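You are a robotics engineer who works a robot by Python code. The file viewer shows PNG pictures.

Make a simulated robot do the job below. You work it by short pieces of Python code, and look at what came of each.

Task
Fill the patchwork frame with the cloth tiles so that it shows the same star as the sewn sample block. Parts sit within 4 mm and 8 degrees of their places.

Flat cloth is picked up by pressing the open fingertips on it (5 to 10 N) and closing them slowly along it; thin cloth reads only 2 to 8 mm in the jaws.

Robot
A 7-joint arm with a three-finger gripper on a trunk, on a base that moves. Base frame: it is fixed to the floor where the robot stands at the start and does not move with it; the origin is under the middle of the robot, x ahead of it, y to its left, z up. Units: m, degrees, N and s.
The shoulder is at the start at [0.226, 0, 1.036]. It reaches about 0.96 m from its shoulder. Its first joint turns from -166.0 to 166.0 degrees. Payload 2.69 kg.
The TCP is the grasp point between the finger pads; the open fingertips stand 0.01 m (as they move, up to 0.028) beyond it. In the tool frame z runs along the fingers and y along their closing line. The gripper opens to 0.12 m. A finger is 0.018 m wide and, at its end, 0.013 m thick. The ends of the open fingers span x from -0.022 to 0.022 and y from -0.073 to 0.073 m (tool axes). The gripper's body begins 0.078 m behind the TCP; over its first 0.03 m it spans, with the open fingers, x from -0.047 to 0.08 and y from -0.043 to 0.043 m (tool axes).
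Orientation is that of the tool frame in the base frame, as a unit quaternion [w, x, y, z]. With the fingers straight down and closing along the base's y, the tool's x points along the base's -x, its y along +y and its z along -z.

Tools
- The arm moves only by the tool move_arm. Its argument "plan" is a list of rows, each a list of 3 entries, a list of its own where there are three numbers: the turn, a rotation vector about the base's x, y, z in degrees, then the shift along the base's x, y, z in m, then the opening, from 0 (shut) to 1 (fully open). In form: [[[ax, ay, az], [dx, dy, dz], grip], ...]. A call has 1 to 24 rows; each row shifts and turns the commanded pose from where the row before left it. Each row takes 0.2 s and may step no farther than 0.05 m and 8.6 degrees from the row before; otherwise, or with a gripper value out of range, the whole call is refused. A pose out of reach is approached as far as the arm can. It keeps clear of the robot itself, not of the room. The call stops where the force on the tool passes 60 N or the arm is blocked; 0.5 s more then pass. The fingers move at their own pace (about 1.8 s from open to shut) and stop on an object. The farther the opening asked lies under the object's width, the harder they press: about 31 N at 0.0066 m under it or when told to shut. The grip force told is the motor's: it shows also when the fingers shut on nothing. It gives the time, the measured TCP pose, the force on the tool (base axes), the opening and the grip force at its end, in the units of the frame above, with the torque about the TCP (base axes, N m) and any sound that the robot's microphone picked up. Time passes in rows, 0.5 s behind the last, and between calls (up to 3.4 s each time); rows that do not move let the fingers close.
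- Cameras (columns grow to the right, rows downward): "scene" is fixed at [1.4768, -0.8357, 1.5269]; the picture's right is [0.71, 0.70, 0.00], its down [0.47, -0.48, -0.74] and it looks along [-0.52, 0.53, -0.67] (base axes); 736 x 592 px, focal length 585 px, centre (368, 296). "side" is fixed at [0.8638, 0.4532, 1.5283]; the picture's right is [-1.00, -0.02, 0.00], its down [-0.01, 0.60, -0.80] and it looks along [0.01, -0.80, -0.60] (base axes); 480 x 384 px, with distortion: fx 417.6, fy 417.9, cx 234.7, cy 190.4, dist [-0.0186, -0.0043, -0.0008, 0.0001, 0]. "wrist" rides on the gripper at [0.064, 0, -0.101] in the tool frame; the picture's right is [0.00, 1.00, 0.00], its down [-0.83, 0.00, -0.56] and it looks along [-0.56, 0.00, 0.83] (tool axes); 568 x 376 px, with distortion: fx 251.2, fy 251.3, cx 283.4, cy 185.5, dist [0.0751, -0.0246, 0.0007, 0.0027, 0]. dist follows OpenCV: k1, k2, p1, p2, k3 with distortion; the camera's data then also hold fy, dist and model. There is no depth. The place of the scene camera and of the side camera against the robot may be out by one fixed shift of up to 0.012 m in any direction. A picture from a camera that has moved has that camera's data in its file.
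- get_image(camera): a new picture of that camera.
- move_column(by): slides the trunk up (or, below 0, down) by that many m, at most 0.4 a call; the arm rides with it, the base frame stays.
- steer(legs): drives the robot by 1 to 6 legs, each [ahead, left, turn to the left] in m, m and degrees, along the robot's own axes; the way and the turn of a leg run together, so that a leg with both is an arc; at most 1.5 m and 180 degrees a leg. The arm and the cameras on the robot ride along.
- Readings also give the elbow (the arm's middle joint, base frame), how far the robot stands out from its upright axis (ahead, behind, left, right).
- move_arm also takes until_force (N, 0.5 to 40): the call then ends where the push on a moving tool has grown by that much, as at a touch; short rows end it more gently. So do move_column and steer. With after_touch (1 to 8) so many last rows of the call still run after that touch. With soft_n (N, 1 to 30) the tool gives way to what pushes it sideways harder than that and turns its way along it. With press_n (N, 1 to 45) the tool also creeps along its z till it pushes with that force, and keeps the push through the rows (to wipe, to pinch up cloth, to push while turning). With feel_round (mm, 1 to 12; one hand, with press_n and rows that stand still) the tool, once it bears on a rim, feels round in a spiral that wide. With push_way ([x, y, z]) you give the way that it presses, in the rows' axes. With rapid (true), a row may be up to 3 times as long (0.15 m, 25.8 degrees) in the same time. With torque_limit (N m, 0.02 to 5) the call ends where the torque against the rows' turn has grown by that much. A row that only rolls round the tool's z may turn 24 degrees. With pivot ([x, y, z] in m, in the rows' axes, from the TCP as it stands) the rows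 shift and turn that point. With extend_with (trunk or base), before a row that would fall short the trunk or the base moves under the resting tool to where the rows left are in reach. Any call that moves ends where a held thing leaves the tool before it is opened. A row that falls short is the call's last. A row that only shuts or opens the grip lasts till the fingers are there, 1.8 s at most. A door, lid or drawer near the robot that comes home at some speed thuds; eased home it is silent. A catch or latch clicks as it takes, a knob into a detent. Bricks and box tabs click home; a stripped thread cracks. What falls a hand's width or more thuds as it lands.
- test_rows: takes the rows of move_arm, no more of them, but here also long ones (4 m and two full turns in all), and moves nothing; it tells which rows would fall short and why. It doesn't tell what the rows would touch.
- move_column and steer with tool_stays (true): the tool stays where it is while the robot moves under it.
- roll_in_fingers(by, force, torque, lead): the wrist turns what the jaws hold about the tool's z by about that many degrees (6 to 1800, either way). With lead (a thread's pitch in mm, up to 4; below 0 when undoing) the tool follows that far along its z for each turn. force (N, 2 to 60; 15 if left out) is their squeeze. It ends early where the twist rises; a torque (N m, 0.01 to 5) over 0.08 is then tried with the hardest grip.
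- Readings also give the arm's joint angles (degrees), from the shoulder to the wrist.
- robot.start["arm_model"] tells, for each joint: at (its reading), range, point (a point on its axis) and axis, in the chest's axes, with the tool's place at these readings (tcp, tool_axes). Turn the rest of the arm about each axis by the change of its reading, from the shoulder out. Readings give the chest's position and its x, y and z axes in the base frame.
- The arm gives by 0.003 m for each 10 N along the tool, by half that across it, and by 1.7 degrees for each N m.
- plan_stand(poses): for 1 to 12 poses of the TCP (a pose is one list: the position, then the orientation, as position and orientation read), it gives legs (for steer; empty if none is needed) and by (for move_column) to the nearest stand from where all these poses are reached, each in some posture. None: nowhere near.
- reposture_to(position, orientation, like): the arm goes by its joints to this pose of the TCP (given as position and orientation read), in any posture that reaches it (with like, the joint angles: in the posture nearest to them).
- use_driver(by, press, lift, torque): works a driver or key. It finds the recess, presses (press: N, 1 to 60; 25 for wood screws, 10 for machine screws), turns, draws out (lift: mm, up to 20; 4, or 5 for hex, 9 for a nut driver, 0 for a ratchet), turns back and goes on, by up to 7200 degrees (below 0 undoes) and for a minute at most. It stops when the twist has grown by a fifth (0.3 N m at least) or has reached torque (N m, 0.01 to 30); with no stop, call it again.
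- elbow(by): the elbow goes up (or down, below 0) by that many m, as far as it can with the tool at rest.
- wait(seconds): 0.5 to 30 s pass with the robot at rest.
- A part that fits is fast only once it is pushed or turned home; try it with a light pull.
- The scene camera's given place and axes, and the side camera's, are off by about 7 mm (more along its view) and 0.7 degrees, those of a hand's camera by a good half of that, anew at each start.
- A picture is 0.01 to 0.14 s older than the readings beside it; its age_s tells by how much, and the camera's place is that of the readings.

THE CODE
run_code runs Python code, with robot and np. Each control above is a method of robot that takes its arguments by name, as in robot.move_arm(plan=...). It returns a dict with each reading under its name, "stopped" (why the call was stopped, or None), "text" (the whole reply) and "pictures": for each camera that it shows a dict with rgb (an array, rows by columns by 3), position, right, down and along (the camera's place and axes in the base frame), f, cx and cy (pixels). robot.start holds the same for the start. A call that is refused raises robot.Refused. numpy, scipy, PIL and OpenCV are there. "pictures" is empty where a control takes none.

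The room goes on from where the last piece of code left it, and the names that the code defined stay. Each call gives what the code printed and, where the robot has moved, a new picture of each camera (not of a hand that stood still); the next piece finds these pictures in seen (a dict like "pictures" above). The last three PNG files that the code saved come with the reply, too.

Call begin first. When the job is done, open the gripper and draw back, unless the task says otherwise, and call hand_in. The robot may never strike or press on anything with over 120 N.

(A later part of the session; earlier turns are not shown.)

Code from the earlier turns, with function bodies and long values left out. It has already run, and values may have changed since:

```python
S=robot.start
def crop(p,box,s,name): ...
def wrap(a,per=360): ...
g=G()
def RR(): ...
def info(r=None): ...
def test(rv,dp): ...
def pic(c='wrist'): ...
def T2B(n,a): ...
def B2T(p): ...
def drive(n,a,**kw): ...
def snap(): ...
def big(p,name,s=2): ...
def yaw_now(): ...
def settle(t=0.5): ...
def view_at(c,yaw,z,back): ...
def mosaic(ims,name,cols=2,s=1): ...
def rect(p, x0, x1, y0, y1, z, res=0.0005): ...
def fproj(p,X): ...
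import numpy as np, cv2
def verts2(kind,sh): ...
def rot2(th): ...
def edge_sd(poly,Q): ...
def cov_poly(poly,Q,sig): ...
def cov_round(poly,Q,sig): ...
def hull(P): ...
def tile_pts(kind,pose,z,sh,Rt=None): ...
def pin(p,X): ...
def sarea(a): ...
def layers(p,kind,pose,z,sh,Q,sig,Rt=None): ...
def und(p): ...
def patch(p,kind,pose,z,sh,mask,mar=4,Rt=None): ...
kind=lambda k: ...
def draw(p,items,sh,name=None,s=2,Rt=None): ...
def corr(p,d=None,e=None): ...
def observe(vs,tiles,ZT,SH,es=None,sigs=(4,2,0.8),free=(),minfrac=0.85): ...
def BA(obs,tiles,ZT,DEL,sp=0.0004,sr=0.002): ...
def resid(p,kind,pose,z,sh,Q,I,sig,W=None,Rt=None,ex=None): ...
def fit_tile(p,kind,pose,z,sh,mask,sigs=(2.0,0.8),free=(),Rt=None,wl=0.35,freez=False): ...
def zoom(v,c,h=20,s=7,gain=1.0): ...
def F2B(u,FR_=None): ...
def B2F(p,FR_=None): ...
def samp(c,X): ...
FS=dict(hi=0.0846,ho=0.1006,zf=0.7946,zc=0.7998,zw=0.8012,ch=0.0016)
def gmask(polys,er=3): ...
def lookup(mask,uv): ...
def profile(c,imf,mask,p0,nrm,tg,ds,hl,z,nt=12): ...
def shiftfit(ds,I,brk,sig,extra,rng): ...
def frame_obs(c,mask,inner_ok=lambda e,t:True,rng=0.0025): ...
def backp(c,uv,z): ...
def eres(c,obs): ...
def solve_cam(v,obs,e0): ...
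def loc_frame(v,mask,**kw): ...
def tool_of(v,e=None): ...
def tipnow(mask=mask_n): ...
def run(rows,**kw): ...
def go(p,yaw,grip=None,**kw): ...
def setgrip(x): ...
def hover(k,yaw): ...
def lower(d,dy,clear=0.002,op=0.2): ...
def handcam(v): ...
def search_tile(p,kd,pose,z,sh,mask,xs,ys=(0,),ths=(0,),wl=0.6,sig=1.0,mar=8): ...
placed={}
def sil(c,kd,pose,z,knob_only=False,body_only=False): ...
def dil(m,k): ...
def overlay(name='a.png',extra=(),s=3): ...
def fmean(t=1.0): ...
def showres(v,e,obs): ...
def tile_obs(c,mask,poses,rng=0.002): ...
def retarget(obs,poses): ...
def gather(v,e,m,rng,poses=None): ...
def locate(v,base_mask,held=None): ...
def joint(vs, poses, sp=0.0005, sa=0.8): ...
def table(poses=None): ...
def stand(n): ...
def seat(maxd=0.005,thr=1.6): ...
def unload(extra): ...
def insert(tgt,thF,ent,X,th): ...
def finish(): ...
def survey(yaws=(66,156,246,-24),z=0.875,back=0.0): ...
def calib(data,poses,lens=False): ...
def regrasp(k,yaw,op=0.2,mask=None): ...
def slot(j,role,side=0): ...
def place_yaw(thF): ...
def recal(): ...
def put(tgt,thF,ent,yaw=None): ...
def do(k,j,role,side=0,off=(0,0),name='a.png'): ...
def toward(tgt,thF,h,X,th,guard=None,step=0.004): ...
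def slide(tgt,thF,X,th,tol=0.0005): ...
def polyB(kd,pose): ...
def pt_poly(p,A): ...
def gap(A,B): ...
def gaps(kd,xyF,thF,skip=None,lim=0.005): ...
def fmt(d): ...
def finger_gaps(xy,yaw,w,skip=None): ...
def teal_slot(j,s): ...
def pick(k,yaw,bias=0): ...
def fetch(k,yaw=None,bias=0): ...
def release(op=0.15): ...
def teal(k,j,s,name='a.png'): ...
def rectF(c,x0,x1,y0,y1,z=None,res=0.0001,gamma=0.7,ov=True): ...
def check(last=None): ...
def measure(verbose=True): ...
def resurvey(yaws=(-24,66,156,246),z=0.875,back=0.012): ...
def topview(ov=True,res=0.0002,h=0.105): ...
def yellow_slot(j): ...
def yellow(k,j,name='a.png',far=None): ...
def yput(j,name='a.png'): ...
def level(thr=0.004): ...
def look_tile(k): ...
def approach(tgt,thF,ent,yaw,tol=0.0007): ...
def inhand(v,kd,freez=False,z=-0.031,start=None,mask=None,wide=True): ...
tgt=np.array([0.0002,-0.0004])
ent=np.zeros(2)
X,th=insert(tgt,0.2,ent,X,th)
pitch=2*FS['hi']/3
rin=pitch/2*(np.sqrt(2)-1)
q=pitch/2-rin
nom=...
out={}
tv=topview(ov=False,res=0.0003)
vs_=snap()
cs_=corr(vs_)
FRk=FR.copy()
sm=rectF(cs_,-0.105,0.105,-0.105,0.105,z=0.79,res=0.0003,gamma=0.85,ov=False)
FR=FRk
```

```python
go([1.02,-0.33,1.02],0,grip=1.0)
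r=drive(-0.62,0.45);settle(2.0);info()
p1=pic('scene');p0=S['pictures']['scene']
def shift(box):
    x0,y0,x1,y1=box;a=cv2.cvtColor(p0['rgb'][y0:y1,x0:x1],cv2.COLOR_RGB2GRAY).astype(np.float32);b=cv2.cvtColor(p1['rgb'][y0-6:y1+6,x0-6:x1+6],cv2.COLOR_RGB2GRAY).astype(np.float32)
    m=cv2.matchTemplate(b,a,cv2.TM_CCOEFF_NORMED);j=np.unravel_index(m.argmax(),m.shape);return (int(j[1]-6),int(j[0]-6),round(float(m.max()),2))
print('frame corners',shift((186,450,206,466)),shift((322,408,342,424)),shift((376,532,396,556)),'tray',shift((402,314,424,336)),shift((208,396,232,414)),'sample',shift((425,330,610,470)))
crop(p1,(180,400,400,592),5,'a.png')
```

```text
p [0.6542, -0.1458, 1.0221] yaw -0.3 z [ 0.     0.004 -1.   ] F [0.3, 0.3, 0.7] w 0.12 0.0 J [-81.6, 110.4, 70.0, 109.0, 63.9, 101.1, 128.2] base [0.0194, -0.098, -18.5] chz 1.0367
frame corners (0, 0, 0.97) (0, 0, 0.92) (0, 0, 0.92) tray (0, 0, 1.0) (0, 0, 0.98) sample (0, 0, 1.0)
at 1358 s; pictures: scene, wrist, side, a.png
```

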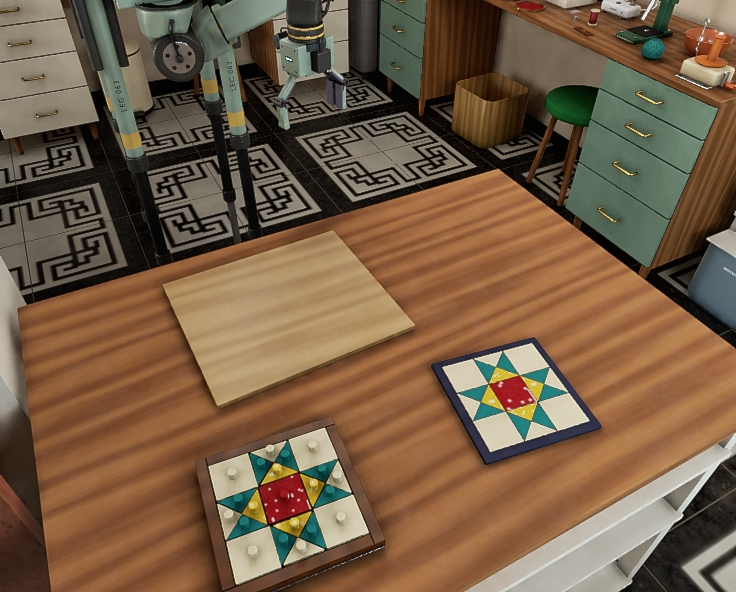

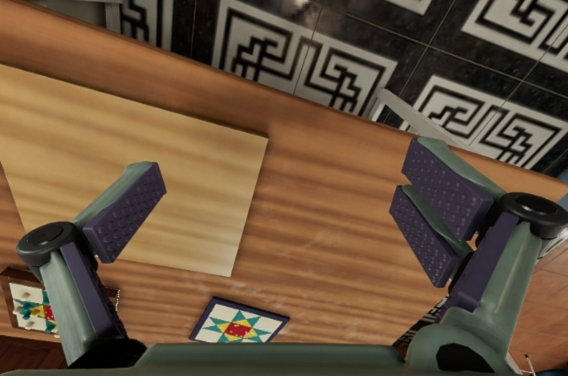

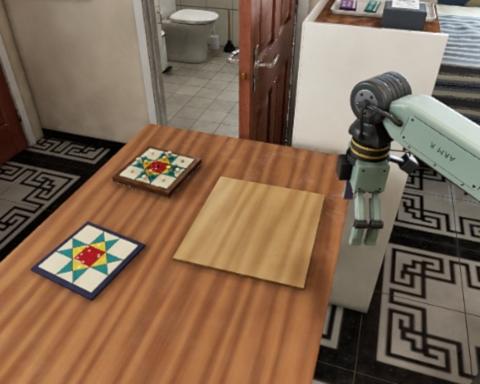

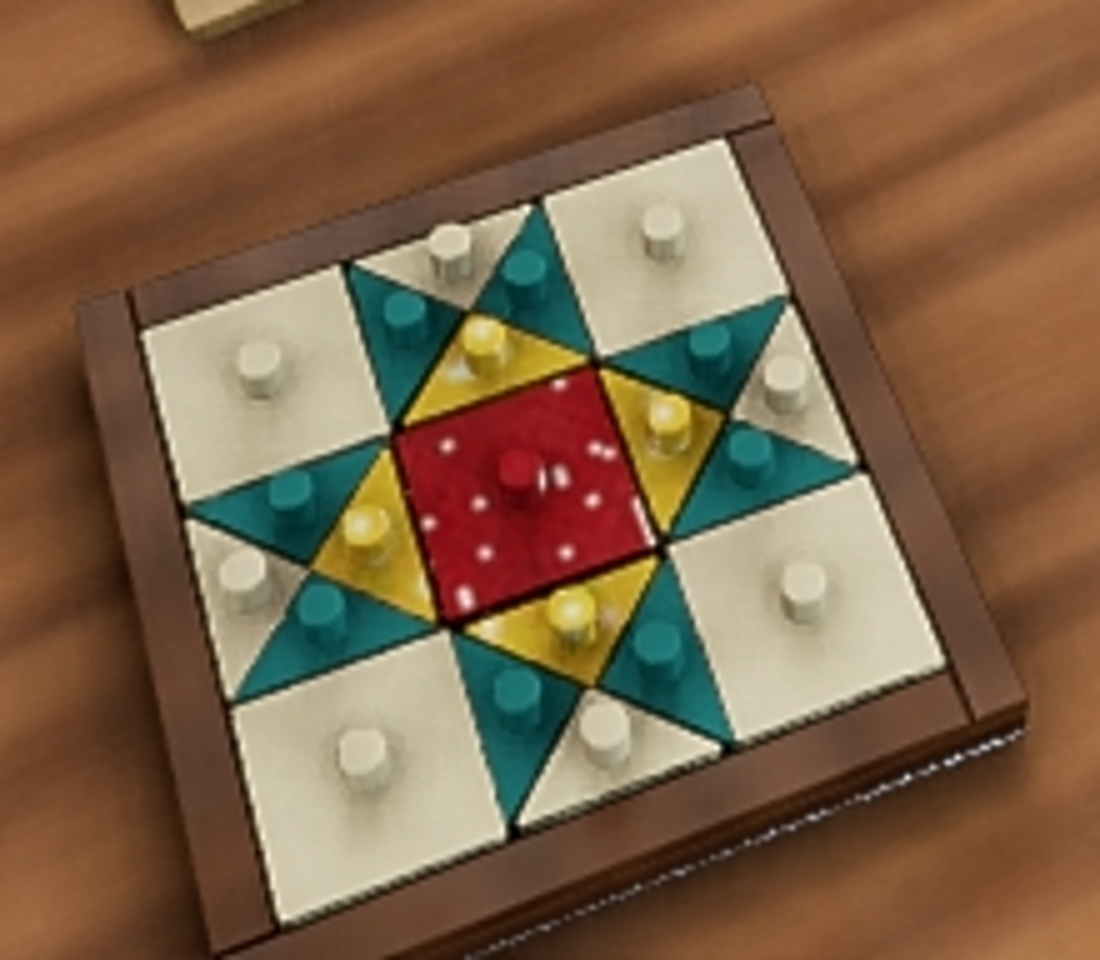

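Request:
hand_in()

```text
Handed in.
```

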